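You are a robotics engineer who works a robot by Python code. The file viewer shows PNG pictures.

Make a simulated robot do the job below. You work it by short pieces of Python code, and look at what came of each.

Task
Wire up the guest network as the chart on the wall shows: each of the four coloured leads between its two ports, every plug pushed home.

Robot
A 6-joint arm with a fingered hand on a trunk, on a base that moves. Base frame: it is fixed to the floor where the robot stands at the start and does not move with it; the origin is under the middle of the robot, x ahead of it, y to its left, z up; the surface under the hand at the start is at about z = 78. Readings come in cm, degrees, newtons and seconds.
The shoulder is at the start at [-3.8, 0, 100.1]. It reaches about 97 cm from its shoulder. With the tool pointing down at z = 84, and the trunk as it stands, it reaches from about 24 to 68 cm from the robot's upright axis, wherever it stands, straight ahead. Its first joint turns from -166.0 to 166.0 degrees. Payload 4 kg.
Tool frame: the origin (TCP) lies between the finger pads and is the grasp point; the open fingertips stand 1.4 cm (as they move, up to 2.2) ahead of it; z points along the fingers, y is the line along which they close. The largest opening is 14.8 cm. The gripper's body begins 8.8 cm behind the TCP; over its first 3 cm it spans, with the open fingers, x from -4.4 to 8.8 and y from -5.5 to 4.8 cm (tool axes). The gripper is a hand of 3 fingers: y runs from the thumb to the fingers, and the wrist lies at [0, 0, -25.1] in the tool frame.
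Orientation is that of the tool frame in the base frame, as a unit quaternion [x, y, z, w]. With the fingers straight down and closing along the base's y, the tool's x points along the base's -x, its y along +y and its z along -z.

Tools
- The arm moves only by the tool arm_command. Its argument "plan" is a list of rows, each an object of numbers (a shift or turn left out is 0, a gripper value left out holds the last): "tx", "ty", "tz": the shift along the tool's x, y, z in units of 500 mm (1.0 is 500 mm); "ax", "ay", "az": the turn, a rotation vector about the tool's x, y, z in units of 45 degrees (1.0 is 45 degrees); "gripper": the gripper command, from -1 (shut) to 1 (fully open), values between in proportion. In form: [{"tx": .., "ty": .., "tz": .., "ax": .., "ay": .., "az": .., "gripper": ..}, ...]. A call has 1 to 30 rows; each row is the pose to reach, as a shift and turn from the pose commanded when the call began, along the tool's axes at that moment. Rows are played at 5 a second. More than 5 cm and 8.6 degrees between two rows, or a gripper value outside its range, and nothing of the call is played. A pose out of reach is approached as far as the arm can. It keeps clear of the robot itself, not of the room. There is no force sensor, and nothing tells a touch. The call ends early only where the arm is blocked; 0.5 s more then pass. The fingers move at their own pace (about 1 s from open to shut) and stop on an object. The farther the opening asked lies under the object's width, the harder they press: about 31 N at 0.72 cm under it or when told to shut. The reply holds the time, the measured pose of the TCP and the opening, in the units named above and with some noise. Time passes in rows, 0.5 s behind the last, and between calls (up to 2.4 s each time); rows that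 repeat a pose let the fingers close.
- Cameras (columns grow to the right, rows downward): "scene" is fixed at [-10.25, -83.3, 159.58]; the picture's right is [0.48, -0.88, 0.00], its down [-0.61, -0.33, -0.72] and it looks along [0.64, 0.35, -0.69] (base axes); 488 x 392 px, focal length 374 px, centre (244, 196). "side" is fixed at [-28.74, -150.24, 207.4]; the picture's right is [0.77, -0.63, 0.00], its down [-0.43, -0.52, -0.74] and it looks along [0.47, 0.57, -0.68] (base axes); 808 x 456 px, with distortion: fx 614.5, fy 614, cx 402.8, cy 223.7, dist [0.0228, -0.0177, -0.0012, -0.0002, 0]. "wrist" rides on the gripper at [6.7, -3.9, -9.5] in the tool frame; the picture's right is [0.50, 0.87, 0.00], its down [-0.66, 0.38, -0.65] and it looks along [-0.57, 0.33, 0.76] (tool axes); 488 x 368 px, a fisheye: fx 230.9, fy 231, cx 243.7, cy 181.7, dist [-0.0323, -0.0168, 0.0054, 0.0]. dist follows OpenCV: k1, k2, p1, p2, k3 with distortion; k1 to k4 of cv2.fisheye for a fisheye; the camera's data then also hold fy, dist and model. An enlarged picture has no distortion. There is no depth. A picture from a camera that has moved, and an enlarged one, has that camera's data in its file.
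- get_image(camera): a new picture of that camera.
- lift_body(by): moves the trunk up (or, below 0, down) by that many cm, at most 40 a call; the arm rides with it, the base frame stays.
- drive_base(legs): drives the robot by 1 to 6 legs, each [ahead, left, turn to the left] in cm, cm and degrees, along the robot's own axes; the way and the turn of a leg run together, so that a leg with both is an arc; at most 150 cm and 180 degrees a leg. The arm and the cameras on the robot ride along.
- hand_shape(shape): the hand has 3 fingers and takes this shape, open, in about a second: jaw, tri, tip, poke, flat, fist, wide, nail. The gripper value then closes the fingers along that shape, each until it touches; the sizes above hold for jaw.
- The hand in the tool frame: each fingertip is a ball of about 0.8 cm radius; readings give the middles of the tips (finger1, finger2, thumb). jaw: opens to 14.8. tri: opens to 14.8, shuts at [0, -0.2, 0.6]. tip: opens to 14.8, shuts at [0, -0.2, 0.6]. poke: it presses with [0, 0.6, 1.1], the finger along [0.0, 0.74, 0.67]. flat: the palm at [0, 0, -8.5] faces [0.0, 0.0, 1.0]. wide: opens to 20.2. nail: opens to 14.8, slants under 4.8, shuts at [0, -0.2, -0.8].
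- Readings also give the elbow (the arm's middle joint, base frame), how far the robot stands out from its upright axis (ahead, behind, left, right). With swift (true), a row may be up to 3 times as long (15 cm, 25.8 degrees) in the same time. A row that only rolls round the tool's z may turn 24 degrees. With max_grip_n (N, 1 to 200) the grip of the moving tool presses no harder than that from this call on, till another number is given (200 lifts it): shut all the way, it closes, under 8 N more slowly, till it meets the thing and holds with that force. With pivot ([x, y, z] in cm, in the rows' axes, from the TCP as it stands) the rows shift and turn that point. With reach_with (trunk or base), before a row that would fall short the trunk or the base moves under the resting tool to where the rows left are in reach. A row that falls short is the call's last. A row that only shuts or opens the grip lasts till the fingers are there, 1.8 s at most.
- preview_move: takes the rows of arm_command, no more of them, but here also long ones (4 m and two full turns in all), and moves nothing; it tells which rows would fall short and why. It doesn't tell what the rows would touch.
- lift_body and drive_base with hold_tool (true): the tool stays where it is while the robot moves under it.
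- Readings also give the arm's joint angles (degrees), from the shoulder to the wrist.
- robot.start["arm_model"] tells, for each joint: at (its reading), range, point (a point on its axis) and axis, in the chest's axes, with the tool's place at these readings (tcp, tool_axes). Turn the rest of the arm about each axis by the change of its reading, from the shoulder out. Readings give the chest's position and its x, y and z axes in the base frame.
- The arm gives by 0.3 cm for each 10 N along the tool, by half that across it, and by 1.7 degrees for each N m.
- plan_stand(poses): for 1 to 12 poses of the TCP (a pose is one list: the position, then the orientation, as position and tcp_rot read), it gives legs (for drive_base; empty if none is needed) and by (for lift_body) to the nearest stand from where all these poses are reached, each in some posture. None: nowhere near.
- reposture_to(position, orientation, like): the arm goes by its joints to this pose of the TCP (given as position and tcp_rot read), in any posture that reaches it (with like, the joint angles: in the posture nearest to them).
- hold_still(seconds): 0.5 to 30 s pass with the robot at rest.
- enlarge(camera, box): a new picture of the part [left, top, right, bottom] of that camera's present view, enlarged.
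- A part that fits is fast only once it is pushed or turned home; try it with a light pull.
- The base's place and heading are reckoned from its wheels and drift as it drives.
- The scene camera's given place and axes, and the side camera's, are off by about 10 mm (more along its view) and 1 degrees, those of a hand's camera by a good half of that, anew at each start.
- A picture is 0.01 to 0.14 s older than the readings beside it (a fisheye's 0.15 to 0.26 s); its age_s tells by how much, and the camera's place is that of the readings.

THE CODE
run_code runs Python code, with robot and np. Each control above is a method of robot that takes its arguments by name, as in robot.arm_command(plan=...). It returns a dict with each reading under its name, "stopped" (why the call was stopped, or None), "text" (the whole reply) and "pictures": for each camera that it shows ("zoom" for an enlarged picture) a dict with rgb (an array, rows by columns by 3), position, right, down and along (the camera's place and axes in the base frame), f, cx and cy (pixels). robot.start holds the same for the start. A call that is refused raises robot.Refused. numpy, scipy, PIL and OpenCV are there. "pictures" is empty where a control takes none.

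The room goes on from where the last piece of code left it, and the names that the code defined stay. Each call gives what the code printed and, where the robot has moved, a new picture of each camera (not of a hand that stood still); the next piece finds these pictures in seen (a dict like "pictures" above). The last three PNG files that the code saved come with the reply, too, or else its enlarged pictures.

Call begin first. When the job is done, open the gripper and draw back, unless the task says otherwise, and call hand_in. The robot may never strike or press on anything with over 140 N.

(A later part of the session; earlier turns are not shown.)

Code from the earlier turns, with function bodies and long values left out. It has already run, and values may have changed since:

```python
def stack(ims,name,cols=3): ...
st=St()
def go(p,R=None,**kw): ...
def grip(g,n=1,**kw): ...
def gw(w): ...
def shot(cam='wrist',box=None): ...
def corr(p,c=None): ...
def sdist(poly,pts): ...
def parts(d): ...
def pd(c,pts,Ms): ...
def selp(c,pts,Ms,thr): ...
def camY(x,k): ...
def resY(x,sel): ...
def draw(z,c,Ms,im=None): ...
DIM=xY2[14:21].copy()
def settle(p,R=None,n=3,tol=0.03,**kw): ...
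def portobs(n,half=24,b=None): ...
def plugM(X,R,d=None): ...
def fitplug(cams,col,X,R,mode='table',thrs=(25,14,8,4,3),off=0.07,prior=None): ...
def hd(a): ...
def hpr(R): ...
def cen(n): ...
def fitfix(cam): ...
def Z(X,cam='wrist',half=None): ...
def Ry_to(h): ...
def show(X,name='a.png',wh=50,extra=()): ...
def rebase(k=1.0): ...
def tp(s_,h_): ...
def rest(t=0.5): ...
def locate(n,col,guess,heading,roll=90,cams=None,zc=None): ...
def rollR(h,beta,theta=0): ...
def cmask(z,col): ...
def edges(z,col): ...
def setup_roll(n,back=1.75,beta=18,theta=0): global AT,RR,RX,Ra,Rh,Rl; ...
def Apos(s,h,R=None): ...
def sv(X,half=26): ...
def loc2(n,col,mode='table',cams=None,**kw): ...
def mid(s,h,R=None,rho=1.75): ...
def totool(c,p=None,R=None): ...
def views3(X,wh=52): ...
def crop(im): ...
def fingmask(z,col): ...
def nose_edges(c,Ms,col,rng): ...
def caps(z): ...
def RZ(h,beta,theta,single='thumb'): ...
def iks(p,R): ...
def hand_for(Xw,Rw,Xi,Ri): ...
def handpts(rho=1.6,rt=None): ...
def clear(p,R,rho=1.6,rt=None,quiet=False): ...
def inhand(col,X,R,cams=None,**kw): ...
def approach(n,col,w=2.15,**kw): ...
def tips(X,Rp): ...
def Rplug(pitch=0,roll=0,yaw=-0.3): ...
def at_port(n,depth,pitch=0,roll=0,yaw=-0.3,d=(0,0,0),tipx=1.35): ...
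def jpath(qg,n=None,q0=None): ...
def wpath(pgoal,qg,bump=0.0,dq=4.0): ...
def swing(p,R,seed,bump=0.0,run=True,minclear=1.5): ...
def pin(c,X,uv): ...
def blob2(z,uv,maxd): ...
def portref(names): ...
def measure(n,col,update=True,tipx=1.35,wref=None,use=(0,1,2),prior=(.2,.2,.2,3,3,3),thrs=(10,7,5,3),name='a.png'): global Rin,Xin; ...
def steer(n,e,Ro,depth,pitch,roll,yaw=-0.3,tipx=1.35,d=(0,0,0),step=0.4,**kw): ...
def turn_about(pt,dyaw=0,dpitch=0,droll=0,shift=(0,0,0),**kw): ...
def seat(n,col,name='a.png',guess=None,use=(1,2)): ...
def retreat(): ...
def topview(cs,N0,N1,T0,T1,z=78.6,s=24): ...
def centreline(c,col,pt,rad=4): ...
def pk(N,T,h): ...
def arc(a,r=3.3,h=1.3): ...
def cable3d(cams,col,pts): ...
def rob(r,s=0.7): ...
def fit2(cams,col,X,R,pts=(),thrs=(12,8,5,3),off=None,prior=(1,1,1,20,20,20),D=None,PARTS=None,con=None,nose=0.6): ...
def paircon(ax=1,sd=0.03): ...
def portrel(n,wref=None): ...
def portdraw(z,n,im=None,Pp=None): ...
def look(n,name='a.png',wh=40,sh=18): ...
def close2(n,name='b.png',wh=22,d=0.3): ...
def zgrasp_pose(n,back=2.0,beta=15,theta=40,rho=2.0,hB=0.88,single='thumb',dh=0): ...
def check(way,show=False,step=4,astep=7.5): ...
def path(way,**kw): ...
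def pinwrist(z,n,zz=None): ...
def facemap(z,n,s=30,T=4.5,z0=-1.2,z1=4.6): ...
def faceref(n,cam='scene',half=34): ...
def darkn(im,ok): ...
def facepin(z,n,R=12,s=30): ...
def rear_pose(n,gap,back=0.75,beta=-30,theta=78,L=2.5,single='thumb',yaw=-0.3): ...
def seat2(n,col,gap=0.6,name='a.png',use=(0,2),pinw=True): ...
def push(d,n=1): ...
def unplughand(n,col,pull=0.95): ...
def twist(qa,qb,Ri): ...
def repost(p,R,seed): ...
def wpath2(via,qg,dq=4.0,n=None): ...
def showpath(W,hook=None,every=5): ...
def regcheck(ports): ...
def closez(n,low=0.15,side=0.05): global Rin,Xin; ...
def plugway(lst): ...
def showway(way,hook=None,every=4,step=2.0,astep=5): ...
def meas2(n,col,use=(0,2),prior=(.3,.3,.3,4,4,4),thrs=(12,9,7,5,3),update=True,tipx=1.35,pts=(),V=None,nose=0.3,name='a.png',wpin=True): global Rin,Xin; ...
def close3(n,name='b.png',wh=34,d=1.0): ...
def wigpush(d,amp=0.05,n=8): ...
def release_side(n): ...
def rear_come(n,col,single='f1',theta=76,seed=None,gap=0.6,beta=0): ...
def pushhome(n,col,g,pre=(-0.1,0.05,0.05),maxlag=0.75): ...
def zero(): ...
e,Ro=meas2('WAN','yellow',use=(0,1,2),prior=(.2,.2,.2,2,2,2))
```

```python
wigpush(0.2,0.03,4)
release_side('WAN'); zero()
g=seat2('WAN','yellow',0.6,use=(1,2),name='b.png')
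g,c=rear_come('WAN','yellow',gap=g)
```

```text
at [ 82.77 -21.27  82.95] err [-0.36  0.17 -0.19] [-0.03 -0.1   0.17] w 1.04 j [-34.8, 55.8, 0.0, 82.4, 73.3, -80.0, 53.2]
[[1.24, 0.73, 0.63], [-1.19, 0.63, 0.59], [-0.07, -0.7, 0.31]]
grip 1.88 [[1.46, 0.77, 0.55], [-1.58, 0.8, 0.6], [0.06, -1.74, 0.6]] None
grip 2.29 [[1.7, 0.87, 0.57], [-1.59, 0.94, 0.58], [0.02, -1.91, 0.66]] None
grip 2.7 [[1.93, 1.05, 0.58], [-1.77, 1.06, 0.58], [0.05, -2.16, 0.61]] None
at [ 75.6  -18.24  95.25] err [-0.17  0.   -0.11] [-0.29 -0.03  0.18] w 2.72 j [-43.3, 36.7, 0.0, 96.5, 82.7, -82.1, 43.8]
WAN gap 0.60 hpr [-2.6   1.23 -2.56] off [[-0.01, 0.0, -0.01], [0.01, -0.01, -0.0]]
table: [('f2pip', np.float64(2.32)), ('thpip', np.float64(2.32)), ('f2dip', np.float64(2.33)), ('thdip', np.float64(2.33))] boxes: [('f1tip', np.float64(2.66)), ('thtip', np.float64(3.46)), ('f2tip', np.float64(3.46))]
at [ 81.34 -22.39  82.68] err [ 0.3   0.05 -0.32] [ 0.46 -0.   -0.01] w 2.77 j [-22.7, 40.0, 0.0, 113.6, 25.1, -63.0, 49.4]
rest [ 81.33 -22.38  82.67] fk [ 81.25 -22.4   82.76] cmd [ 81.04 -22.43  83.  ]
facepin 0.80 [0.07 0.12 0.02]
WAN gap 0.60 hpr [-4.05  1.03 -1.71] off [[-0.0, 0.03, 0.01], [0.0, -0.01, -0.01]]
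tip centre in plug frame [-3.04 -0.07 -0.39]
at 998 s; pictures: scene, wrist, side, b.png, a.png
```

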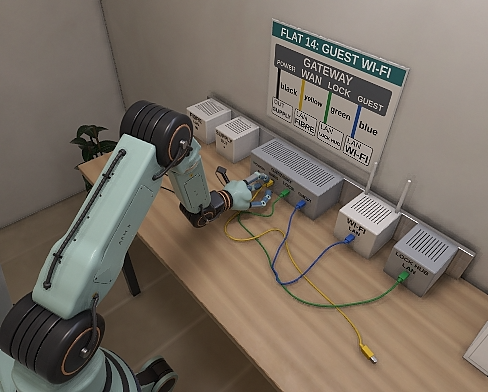

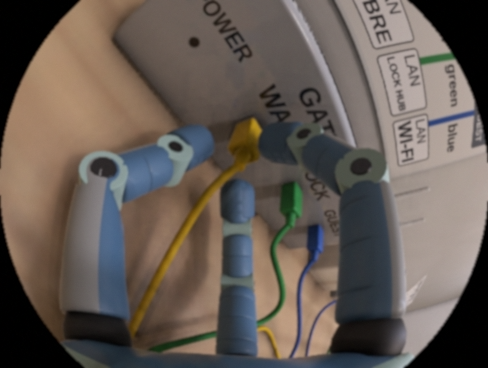

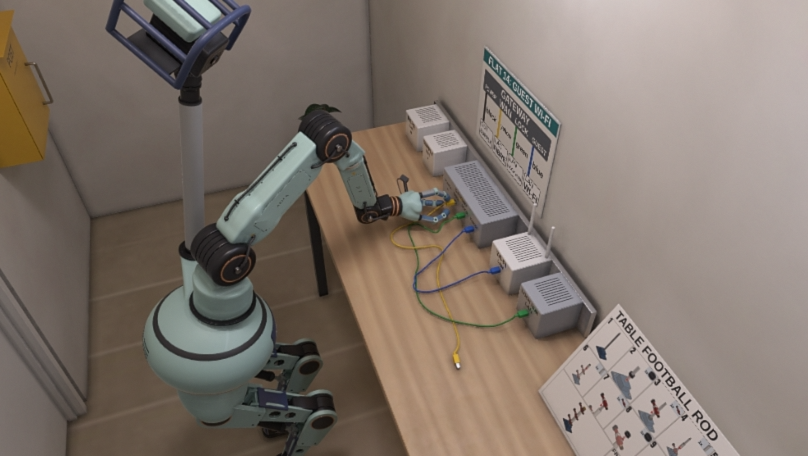

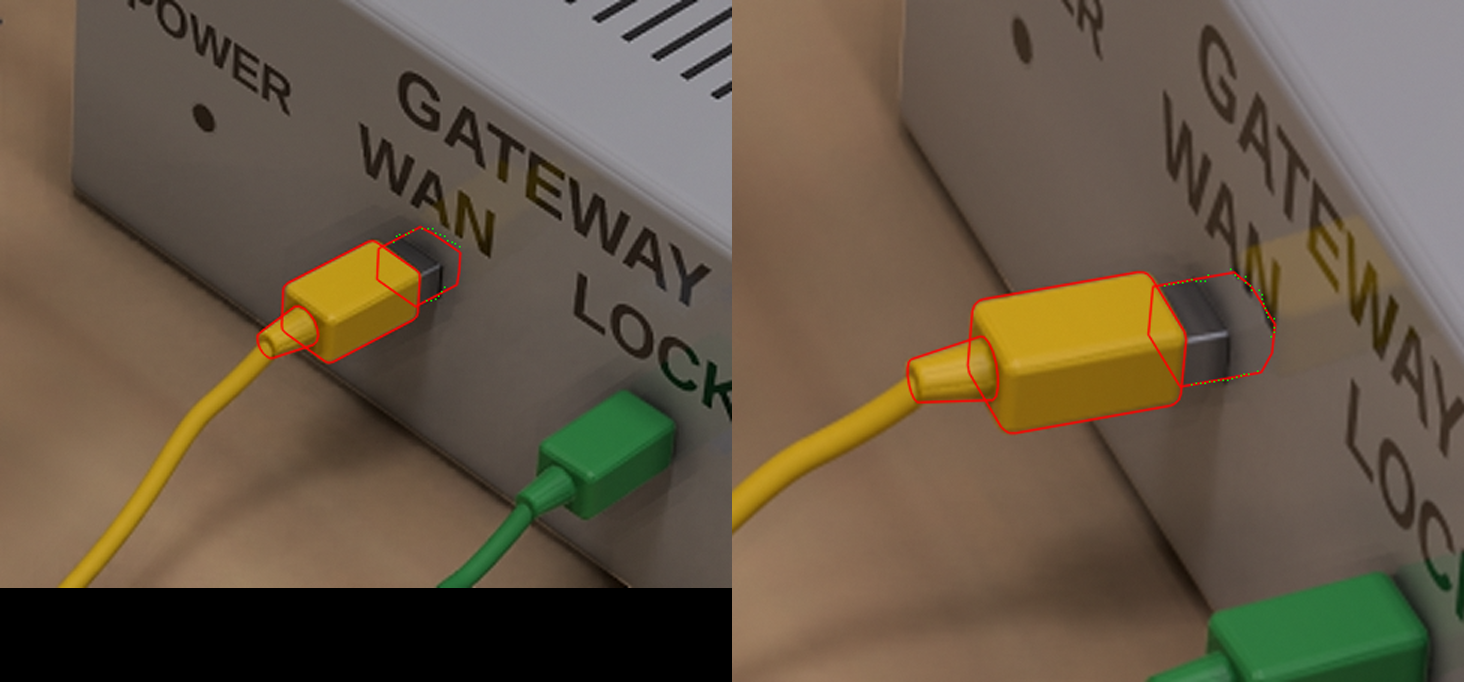

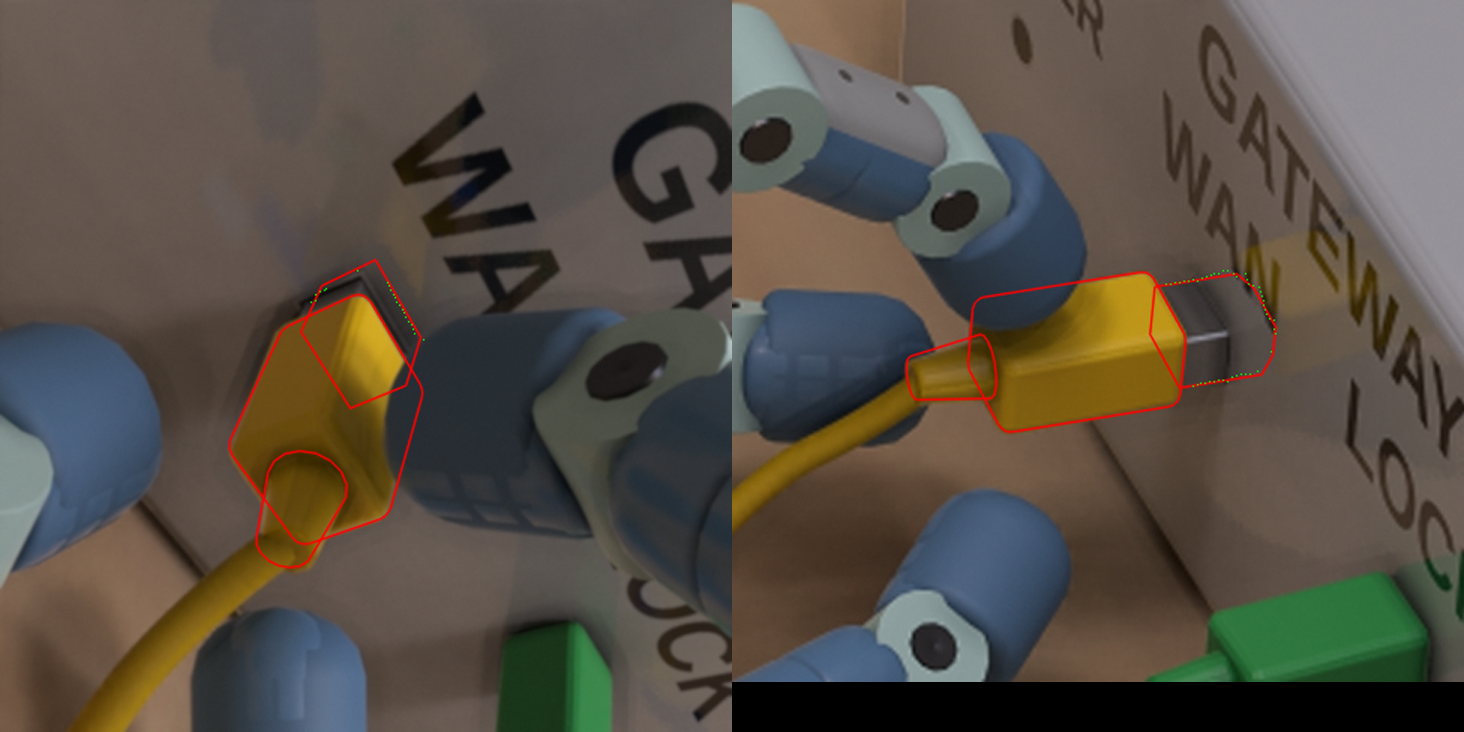

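```python
import inspect
zero(); g=pushhome('WAN','yellow',0.6,pre=(-0.38,-0.1,0.3)); print(g)
```

```text
grip 1.12 [[1.22, 0.68, 0.55], [-1.3, 0.7, 0.62], [0.0, -1.41, 0.61]] None
grip 0.0 [[0.98, 0.6, 0.71], [-0.96, 0.74, 0.74], [0.06, -0.75, 0.74]] None
lag [ 0.54 -0.09 -0.28] tips [[0.82, 0.37, 0.75], [-0.96, 0.71, 0.66], [0.06, -0.75, 0.74]] 0.0
lag [ 0.65 -0.2  -0.24] tips [[0.82, 0.37, 0.75], [-0.96, 0.71, 0.66], [0.06, -0.75, 0.74]] 0.0
facepin 0.80 [ 0.06  0.16 -0.02]
WAN gap 0.49 hpr [-0.72  2.63 -1.58] off [[0.02, 0.02, 0.01], [-0.01, -0.01, -0.01]]
lag [ 0.72 -0.25 -0.21] tips [[0.82, 0.37, 0.75], [-0.95, 0.65, 0.52], [0.06, -0.75, 0.74]] 0.0
facepin 0.79 [0.05 0.09 0.01]
WAN gap 0.41 hpr [-0.71  2.89 -1.52] off [[0.01, 0.02, -0.0], [-0.0, -0.01, -0.01]]
lag [ 0.58 -0.26 -0.19] tips [[0.82, 0.37, 0.75], [-0.8, 0.59, 0.62], [0.06, -0.75, 0.74]] 0.0
facepin 0.82 [0.13 0.11 0.14]
WAN gap 0.01 hpr [-1.15  3.34 -1.86] off [[0.02, 0.02, 0.02], [-0.01, -0.01, -0.01]]
lag [ 0.81 -0.27 -0.18] tips [[0.82, 0.37, 0.75], [-0.83, 0.64, 0.59], [0.06, -0.75, 0.74]] 0.0
facepin 0.80 [0.11 0.11 0.12]
WAN gap -0.01 hpr [-0.9   2.62 -1.8 ] off [[0.01, 0.01, 0.01], [-0.01, -0.01, -0.01]]
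-0.01350961767074267
at 1006 s; pictures: scene, wrist, side, a.png
```

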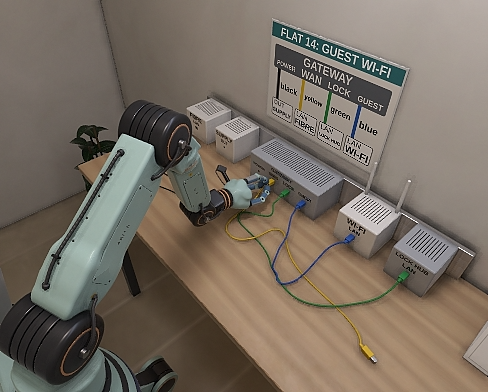

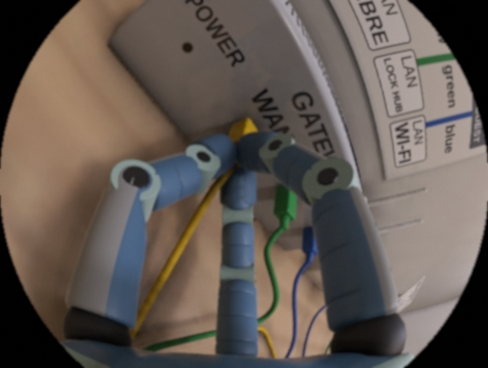

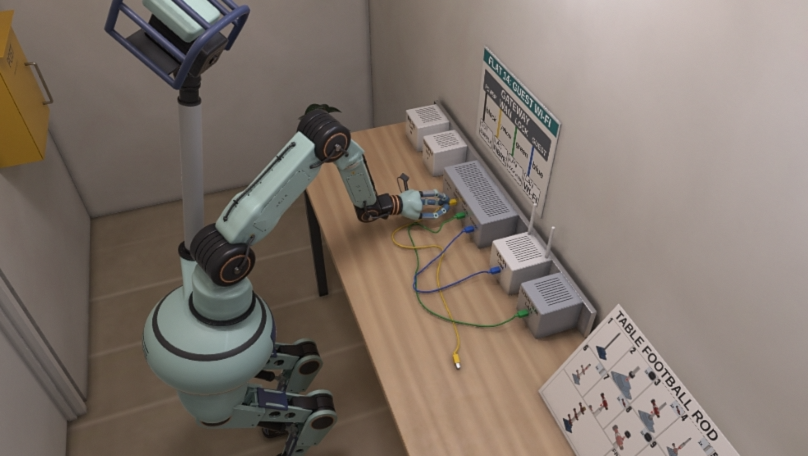

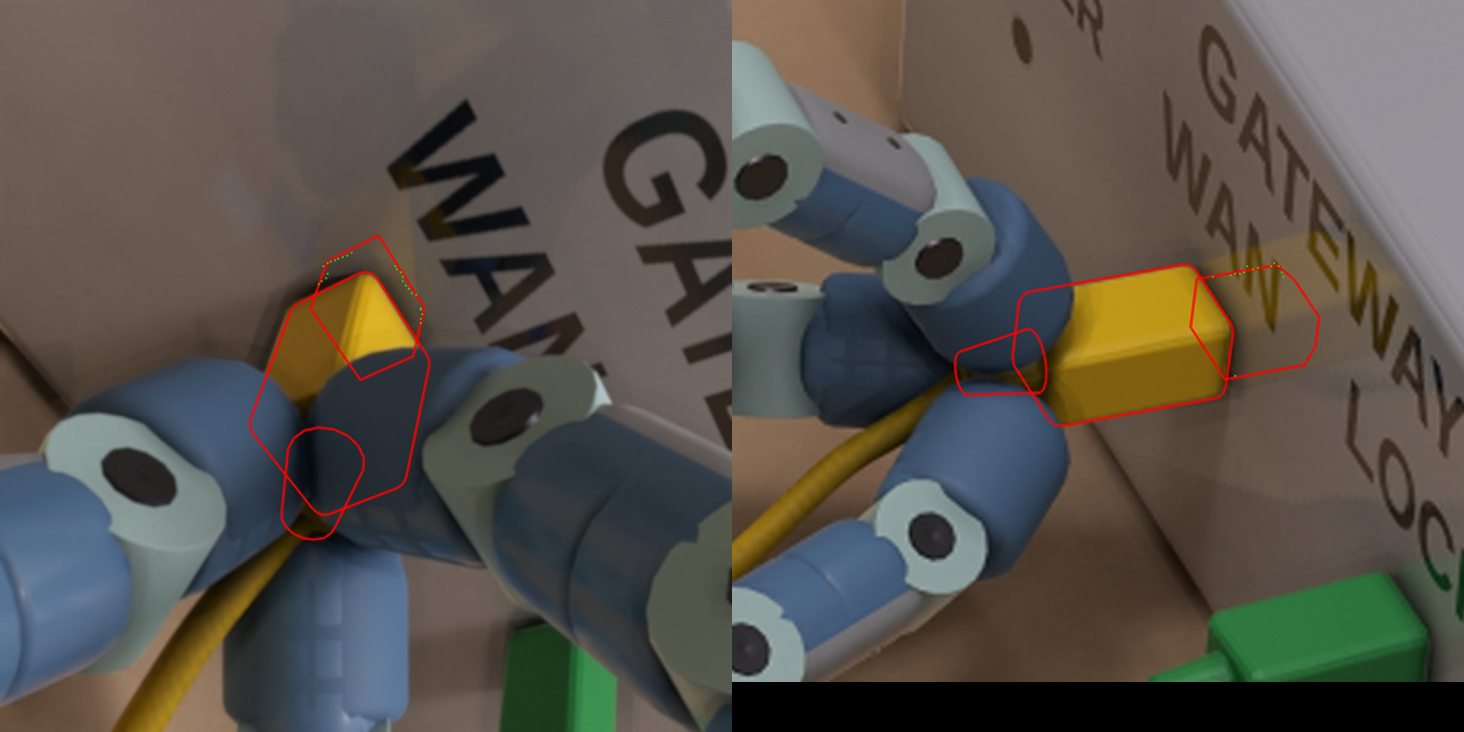

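```python
unplughand('WAN','yellow',pull=(st.cp-st.p)[0]+0.15)
seat2('WAN','yellow',0.0,use=(1,2))
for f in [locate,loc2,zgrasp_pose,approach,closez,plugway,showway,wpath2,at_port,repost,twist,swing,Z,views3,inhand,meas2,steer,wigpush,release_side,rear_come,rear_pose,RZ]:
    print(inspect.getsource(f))
```

```text
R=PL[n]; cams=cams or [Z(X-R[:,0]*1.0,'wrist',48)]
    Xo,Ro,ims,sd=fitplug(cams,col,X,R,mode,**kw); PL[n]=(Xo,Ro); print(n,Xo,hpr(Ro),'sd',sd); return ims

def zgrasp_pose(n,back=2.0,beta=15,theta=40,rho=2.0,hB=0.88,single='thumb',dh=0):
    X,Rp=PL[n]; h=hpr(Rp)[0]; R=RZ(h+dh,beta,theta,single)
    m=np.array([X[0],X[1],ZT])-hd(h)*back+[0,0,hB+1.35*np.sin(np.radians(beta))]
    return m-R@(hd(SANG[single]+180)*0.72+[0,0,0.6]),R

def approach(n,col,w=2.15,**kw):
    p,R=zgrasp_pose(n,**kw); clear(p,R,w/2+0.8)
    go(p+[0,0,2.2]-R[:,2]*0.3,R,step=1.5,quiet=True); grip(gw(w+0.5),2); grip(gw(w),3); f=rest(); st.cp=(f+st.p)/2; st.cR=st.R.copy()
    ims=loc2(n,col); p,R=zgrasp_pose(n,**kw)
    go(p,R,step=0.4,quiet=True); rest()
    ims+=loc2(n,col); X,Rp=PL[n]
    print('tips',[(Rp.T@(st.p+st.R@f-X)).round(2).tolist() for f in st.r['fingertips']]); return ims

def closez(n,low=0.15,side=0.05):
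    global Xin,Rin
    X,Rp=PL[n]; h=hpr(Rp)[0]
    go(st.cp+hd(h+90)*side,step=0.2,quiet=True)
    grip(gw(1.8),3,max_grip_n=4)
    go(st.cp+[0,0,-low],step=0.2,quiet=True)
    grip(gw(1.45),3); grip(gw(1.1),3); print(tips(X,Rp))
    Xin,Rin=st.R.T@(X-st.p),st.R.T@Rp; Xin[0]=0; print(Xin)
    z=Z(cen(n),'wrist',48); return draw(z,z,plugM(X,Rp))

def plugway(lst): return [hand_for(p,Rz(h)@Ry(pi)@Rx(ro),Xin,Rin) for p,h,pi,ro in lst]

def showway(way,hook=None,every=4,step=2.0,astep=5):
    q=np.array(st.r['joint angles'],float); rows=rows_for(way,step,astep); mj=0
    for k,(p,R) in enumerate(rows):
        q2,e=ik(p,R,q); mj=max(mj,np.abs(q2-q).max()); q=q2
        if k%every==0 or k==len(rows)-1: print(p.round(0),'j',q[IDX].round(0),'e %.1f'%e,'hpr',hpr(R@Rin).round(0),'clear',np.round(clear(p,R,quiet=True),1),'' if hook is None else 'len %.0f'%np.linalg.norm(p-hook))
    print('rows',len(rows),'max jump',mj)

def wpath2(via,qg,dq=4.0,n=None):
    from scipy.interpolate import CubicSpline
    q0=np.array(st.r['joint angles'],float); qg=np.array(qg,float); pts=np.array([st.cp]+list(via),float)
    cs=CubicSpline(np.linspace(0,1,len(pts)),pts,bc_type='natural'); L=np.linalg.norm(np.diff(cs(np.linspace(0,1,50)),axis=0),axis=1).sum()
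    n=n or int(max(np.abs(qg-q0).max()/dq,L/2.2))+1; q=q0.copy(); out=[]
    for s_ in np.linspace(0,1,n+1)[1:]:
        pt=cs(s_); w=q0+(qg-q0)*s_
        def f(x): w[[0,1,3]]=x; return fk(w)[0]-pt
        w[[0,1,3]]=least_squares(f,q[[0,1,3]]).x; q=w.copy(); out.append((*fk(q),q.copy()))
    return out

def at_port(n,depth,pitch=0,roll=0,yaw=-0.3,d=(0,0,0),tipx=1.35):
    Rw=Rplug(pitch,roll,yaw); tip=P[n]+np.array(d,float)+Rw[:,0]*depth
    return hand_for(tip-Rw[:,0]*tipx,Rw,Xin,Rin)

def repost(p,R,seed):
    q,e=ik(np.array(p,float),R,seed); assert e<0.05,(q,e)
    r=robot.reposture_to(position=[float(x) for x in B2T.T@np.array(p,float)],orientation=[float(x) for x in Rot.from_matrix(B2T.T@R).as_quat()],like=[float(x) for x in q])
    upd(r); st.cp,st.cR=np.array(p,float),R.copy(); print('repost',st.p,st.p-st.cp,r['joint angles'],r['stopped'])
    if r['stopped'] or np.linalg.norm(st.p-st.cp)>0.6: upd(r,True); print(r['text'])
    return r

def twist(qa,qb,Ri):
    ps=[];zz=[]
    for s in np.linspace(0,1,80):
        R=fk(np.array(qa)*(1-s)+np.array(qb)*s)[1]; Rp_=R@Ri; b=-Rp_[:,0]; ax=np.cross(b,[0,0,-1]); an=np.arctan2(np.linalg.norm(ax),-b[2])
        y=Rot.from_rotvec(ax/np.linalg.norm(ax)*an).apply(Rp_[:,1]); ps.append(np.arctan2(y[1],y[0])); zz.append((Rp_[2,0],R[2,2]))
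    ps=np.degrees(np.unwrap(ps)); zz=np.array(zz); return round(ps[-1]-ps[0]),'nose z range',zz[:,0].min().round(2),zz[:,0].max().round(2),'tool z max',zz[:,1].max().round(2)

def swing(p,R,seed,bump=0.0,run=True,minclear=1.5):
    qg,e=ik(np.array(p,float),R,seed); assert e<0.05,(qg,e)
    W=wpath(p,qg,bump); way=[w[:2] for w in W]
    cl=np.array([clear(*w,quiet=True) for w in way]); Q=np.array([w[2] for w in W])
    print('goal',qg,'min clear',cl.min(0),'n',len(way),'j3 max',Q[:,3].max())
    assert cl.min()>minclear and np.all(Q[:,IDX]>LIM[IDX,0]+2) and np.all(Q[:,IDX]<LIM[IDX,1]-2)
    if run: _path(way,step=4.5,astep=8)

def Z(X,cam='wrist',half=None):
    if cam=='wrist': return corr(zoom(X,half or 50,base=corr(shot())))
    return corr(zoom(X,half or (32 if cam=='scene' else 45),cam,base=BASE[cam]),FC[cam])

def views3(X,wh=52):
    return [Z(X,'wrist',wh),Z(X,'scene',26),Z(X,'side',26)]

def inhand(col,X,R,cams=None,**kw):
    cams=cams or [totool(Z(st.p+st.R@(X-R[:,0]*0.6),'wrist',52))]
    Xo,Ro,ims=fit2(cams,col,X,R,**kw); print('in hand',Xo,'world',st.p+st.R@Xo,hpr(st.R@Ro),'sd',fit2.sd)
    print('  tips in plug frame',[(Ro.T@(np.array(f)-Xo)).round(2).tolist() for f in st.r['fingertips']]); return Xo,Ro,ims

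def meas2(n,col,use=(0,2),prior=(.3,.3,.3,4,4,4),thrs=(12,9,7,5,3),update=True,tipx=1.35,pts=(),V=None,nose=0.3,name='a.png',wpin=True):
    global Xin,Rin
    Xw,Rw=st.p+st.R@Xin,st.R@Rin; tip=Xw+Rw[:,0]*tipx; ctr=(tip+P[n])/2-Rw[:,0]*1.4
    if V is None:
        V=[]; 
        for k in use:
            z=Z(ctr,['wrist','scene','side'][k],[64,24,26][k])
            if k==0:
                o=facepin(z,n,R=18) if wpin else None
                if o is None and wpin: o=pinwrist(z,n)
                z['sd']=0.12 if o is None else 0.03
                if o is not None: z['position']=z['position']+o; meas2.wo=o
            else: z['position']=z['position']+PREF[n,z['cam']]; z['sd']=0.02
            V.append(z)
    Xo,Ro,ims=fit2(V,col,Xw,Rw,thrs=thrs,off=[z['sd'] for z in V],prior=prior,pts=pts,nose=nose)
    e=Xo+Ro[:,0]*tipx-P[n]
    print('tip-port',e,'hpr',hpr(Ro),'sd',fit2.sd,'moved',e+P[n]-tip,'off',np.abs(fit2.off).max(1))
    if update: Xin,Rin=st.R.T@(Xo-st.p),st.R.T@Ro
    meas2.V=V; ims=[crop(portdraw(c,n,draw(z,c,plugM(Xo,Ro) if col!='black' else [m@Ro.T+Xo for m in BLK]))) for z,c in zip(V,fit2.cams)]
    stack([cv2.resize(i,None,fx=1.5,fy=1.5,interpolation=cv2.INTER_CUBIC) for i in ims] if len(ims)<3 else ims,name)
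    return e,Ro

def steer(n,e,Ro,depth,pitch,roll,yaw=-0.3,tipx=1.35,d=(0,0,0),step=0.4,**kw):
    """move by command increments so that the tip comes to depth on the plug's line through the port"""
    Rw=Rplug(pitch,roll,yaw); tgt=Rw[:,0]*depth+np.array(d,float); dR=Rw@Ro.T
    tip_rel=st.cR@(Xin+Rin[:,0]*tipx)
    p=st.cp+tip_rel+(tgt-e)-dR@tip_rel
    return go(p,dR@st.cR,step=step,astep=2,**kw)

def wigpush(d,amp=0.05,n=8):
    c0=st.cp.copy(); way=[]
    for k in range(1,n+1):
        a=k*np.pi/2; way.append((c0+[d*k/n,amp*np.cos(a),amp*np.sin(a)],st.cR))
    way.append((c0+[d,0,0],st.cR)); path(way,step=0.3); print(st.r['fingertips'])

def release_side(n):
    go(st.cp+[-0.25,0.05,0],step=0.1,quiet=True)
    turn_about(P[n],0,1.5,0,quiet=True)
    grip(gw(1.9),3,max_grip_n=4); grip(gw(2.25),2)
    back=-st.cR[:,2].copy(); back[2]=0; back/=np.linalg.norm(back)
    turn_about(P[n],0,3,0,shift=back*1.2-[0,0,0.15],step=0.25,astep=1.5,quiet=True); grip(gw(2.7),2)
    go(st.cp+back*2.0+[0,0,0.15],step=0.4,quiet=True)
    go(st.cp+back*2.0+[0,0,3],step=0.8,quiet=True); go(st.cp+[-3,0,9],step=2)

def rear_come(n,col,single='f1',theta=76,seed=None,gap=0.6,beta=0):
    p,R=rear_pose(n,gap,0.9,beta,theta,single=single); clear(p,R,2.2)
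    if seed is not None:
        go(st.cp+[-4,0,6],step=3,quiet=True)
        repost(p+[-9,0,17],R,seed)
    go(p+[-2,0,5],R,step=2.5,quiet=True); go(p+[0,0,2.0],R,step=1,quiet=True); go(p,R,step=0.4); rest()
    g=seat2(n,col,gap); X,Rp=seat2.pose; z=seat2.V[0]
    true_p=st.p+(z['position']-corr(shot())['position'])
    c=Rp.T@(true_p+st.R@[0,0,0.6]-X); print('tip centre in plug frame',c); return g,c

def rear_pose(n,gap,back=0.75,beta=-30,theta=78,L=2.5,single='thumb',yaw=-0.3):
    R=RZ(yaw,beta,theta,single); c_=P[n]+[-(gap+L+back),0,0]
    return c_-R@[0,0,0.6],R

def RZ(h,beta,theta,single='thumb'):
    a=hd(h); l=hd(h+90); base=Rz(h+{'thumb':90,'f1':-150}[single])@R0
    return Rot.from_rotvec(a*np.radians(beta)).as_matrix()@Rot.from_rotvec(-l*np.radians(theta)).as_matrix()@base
at 1012 s; pictures: scene, wrist, side, a.png
```

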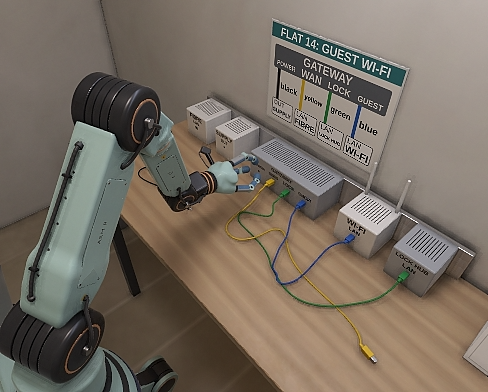

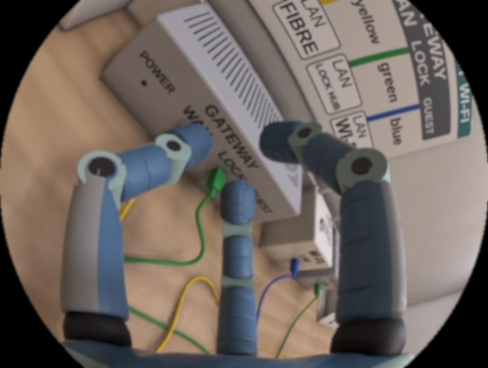

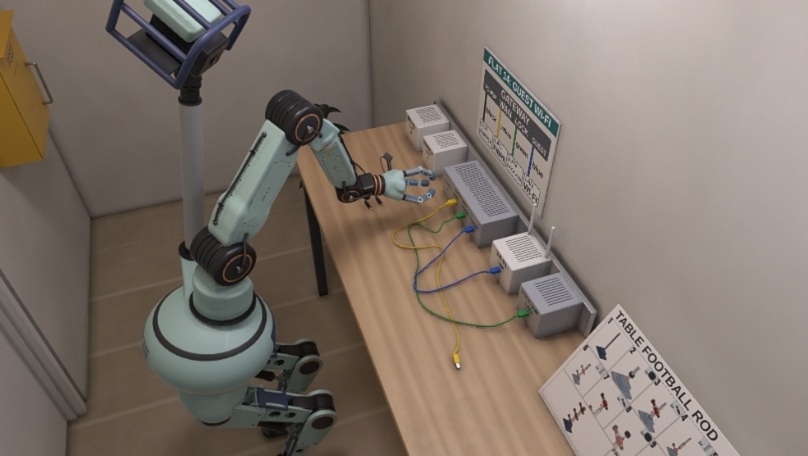

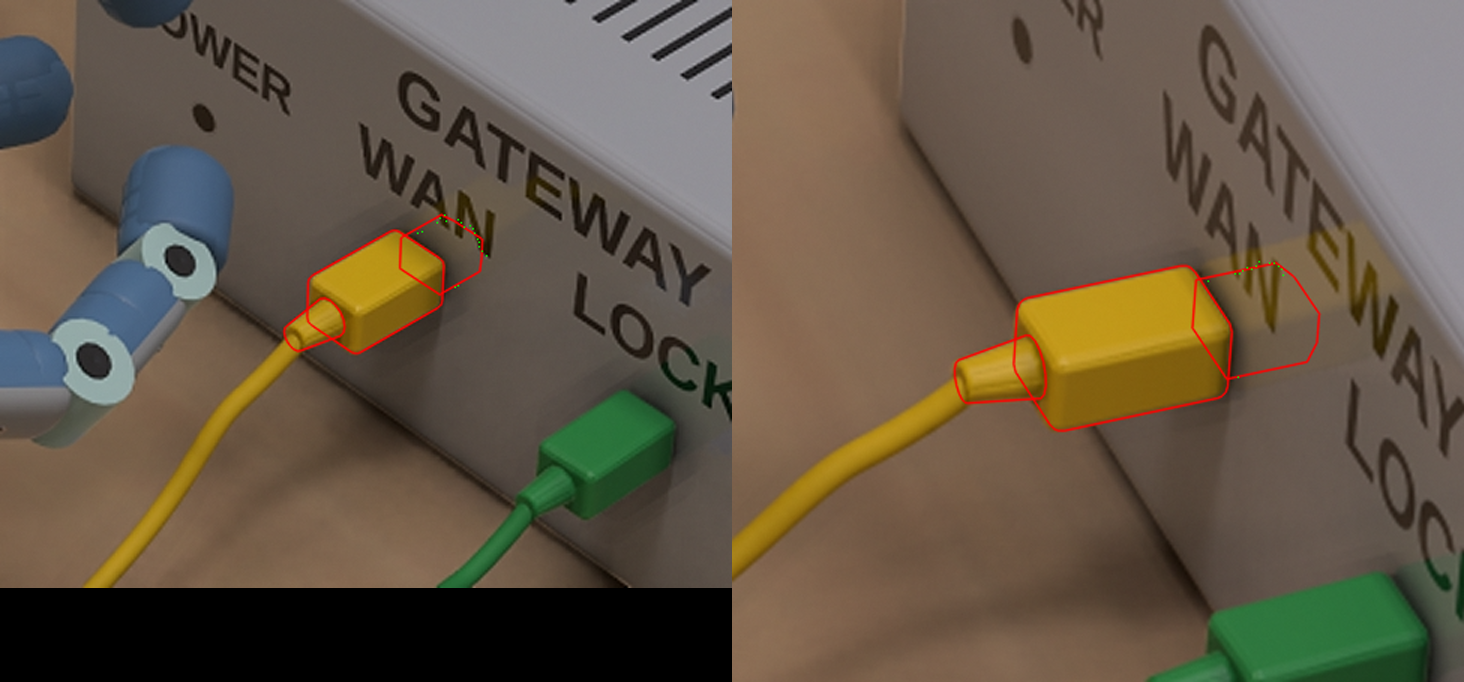

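```python
print(st.r['joint angles'],st.p,DIM)
p=np.array([62,-6,92.]); R=RZ(-90,0,20,'f1')
print(iks(p,R))
```

```text
[-26.6, 23.5, 0.0, 125.4, 30.5, -59.6, 45.0] [ 76.29 -22.24  92.18] [2.54 1.55 1.26 0.18 1.   0.43 0.29]
[[-46, 35, 0, 68, -22, 84, -159], [-46, 35, 0, 68, 158, -84, 21]]
at 1012 s; pictures: none, as the robot has not moved
```

```python
for th in (26,40,55,76):
    for n in ('POWER','SUPPLY'):
        p,R=rear_pose(n,1.0,0.0,0,th,L=2.2,single='f1'); print(n,th,iks(p,R),np.round(clear(p,R,quiet=True),2))
for th in (30,40):
    for h in (-90,-100):
        print(th,h,iks([63,-9,79.5],RZ(h,0,th,'f1')),iks([63,-9,79.5],RZ(h,0,th,'thumb')))
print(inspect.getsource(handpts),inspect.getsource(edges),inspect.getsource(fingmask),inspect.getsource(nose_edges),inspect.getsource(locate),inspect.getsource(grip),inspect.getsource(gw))
```

```text
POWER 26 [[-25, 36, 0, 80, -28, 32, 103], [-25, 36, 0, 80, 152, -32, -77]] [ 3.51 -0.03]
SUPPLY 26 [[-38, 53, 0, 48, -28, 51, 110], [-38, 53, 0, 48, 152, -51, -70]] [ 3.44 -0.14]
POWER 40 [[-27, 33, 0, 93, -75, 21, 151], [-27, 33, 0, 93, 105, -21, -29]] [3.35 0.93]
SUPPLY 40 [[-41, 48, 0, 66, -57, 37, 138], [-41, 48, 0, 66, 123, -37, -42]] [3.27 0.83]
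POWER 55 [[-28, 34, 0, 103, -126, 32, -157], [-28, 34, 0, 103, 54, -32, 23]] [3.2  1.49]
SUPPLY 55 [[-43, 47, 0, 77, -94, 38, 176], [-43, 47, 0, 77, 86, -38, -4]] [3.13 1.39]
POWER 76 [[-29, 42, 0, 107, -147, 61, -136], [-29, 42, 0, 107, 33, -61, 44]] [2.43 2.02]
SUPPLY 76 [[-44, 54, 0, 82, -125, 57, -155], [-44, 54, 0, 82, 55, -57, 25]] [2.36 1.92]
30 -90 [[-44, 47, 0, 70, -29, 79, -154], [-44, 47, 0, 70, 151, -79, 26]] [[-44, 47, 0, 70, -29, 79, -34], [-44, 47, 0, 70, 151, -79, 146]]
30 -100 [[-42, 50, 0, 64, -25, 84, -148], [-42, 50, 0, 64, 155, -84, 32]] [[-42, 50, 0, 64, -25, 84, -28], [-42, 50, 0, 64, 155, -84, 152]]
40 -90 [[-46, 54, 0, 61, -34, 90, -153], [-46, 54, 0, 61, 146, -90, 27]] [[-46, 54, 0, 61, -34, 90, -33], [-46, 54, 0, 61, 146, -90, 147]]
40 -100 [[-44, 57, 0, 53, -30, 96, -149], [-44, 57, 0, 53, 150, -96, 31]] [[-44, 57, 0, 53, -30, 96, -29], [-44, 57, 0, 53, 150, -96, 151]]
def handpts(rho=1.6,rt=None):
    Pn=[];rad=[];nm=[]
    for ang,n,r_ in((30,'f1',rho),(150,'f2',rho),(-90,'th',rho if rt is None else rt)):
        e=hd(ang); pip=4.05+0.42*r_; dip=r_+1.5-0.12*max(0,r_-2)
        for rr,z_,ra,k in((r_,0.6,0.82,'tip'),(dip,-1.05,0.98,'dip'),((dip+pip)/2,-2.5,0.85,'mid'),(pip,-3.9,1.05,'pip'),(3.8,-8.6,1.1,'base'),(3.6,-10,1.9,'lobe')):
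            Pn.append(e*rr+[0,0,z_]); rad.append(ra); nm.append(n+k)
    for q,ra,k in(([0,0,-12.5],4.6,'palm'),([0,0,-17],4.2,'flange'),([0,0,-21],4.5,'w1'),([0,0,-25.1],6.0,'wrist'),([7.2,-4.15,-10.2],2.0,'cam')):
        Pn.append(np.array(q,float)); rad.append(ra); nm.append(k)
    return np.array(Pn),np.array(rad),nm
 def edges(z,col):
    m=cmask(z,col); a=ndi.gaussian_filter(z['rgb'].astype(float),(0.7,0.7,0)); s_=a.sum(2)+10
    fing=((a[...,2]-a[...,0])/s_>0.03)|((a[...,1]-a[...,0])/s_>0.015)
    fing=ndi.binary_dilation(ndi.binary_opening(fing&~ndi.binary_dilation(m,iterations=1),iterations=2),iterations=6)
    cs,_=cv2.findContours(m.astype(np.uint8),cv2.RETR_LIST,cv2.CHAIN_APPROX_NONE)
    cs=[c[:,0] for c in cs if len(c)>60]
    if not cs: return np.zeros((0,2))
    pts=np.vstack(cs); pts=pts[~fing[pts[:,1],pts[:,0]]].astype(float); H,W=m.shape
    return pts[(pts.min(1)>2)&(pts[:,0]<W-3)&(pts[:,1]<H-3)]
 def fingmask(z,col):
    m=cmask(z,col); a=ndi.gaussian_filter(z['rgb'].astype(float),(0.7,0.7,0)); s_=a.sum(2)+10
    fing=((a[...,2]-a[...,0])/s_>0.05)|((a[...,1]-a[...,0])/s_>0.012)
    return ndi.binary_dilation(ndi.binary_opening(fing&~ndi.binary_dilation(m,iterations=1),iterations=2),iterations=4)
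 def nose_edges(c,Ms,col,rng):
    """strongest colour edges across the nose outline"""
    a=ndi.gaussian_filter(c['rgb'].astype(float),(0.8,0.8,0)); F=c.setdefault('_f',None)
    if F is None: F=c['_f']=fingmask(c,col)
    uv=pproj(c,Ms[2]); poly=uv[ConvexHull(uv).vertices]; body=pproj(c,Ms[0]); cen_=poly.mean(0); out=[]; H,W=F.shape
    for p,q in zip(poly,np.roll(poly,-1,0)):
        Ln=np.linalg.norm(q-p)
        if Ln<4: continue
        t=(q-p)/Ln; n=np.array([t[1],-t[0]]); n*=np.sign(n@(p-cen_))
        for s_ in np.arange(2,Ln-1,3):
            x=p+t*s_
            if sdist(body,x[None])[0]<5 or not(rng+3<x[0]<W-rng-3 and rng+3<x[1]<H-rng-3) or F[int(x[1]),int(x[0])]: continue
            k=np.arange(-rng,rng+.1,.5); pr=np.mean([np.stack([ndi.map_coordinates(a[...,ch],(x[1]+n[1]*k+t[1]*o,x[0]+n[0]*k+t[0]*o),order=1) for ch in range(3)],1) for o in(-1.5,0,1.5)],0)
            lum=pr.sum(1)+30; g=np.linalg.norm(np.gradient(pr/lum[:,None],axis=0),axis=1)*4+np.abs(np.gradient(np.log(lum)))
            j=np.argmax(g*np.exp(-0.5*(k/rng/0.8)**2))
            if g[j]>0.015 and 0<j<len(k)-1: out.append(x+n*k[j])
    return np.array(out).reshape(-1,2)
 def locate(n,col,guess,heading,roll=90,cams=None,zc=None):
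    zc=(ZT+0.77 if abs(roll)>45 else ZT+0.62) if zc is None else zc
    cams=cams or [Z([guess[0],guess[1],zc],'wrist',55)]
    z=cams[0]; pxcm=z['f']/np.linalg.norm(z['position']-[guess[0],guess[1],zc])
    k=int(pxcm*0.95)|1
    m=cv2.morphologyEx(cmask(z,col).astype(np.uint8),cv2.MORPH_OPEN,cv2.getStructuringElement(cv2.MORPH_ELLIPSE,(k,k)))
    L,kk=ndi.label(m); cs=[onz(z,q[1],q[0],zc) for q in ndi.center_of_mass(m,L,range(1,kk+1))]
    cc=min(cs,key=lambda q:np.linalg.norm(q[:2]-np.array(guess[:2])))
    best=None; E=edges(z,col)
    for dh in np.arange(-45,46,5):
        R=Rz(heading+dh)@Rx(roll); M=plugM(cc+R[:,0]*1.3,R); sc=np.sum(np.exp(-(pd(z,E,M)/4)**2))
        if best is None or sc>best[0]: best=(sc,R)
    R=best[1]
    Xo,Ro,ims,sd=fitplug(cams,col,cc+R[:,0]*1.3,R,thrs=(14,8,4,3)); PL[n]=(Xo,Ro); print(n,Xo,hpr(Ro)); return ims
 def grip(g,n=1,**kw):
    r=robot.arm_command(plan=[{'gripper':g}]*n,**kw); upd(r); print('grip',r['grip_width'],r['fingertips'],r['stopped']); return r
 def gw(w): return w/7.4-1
at 1012 s; pictures: none, as the robot has not moved
```

```python
go(st.cp+[-6,3,8],step=3,quiet=True)
R=RZ(-90,0,25,'f1'); print(iks([62,-6,96],R))
repost([62,-6,96],R,[-46,35,0,68,-22,84,-159]); rest()
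z=Z([63,-10,78.7],'wrist',60); z2=Z([63,-10,78.7],'scene',30); z3=Z([63,-10,78.7],'side',30)
stack([z['rgb'],z2['rgb'],crop(z3['rgb'])],'a.png')
sv(topview(corr(shot()),48,86,-35,22,s=14) if False else z['rgb'],'b.png') if False else None
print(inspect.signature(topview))
```

```text
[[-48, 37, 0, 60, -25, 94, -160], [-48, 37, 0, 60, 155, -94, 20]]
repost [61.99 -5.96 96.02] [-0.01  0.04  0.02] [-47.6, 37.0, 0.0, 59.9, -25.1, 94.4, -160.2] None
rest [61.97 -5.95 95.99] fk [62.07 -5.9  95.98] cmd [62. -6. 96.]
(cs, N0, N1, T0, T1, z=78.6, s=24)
at 1018 s; pictures: scene, wrist, side, a.png
```

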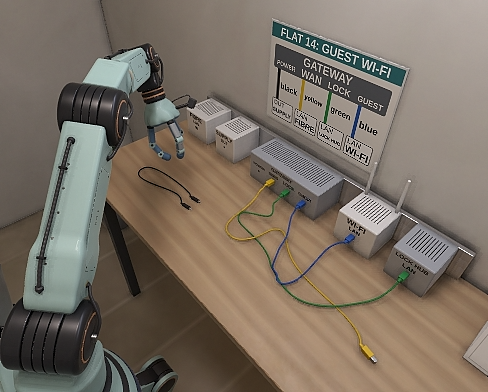

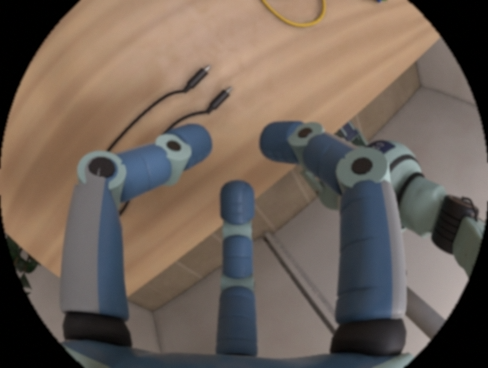

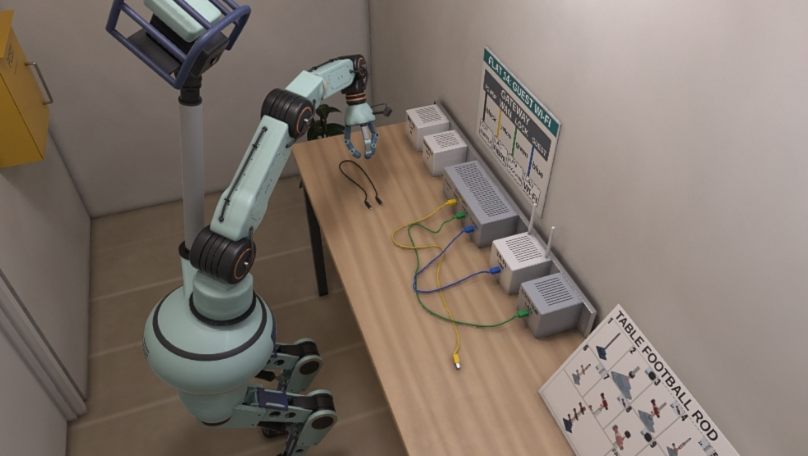

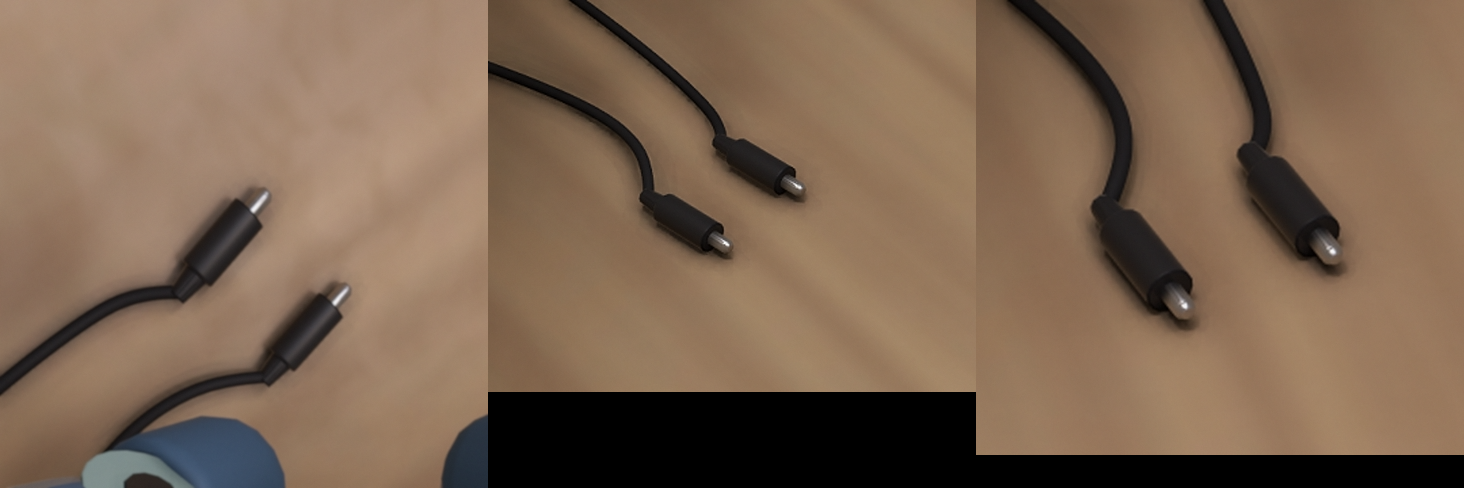

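```python
go([61.5,-5,87],RZ(-90,0,25,'f1'),step=2.5,quiet=True); grip(gw(6),2); rest()
zw=Z([63,-10,78.7],'wrist',62); z2=Z([63,-10,78.7],'scene',16); z3=Z([63,-10,78.7],'side',17)
tv=topview(zw,57,70,-16,-3,z=78.7,s=56)
stack([zw['rgb'],z2['rgb'],crop(z3['rgb'])],'a.png')
from PIL import Image
Image.fromarray(tv).save('b.png')
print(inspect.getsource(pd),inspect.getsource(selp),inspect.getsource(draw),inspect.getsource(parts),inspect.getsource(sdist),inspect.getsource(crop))
```

```text
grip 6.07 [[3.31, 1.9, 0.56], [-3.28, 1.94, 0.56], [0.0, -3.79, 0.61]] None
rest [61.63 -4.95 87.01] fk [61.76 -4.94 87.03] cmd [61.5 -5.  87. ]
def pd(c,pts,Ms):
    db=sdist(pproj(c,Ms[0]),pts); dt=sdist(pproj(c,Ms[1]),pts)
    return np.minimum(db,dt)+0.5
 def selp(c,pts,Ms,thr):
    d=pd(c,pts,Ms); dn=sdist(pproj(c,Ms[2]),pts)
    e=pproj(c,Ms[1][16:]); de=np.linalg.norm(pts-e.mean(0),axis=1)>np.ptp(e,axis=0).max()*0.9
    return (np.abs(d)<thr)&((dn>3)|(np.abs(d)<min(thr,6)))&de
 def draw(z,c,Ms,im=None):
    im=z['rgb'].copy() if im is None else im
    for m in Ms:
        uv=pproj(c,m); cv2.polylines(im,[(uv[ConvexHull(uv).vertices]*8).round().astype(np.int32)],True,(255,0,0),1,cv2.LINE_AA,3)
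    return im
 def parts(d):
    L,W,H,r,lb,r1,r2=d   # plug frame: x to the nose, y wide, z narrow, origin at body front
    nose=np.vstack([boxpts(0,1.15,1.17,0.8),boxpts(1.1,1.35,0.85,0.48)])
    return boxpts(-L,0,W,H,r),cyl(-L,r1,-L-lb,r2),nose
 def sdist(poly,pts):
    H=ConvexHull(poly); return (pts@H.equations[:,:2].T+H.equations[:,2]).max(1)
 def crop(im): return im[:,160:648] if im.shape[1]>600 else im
at 1021 s; pictures: scene, wrist, side, a.png, b.png
```

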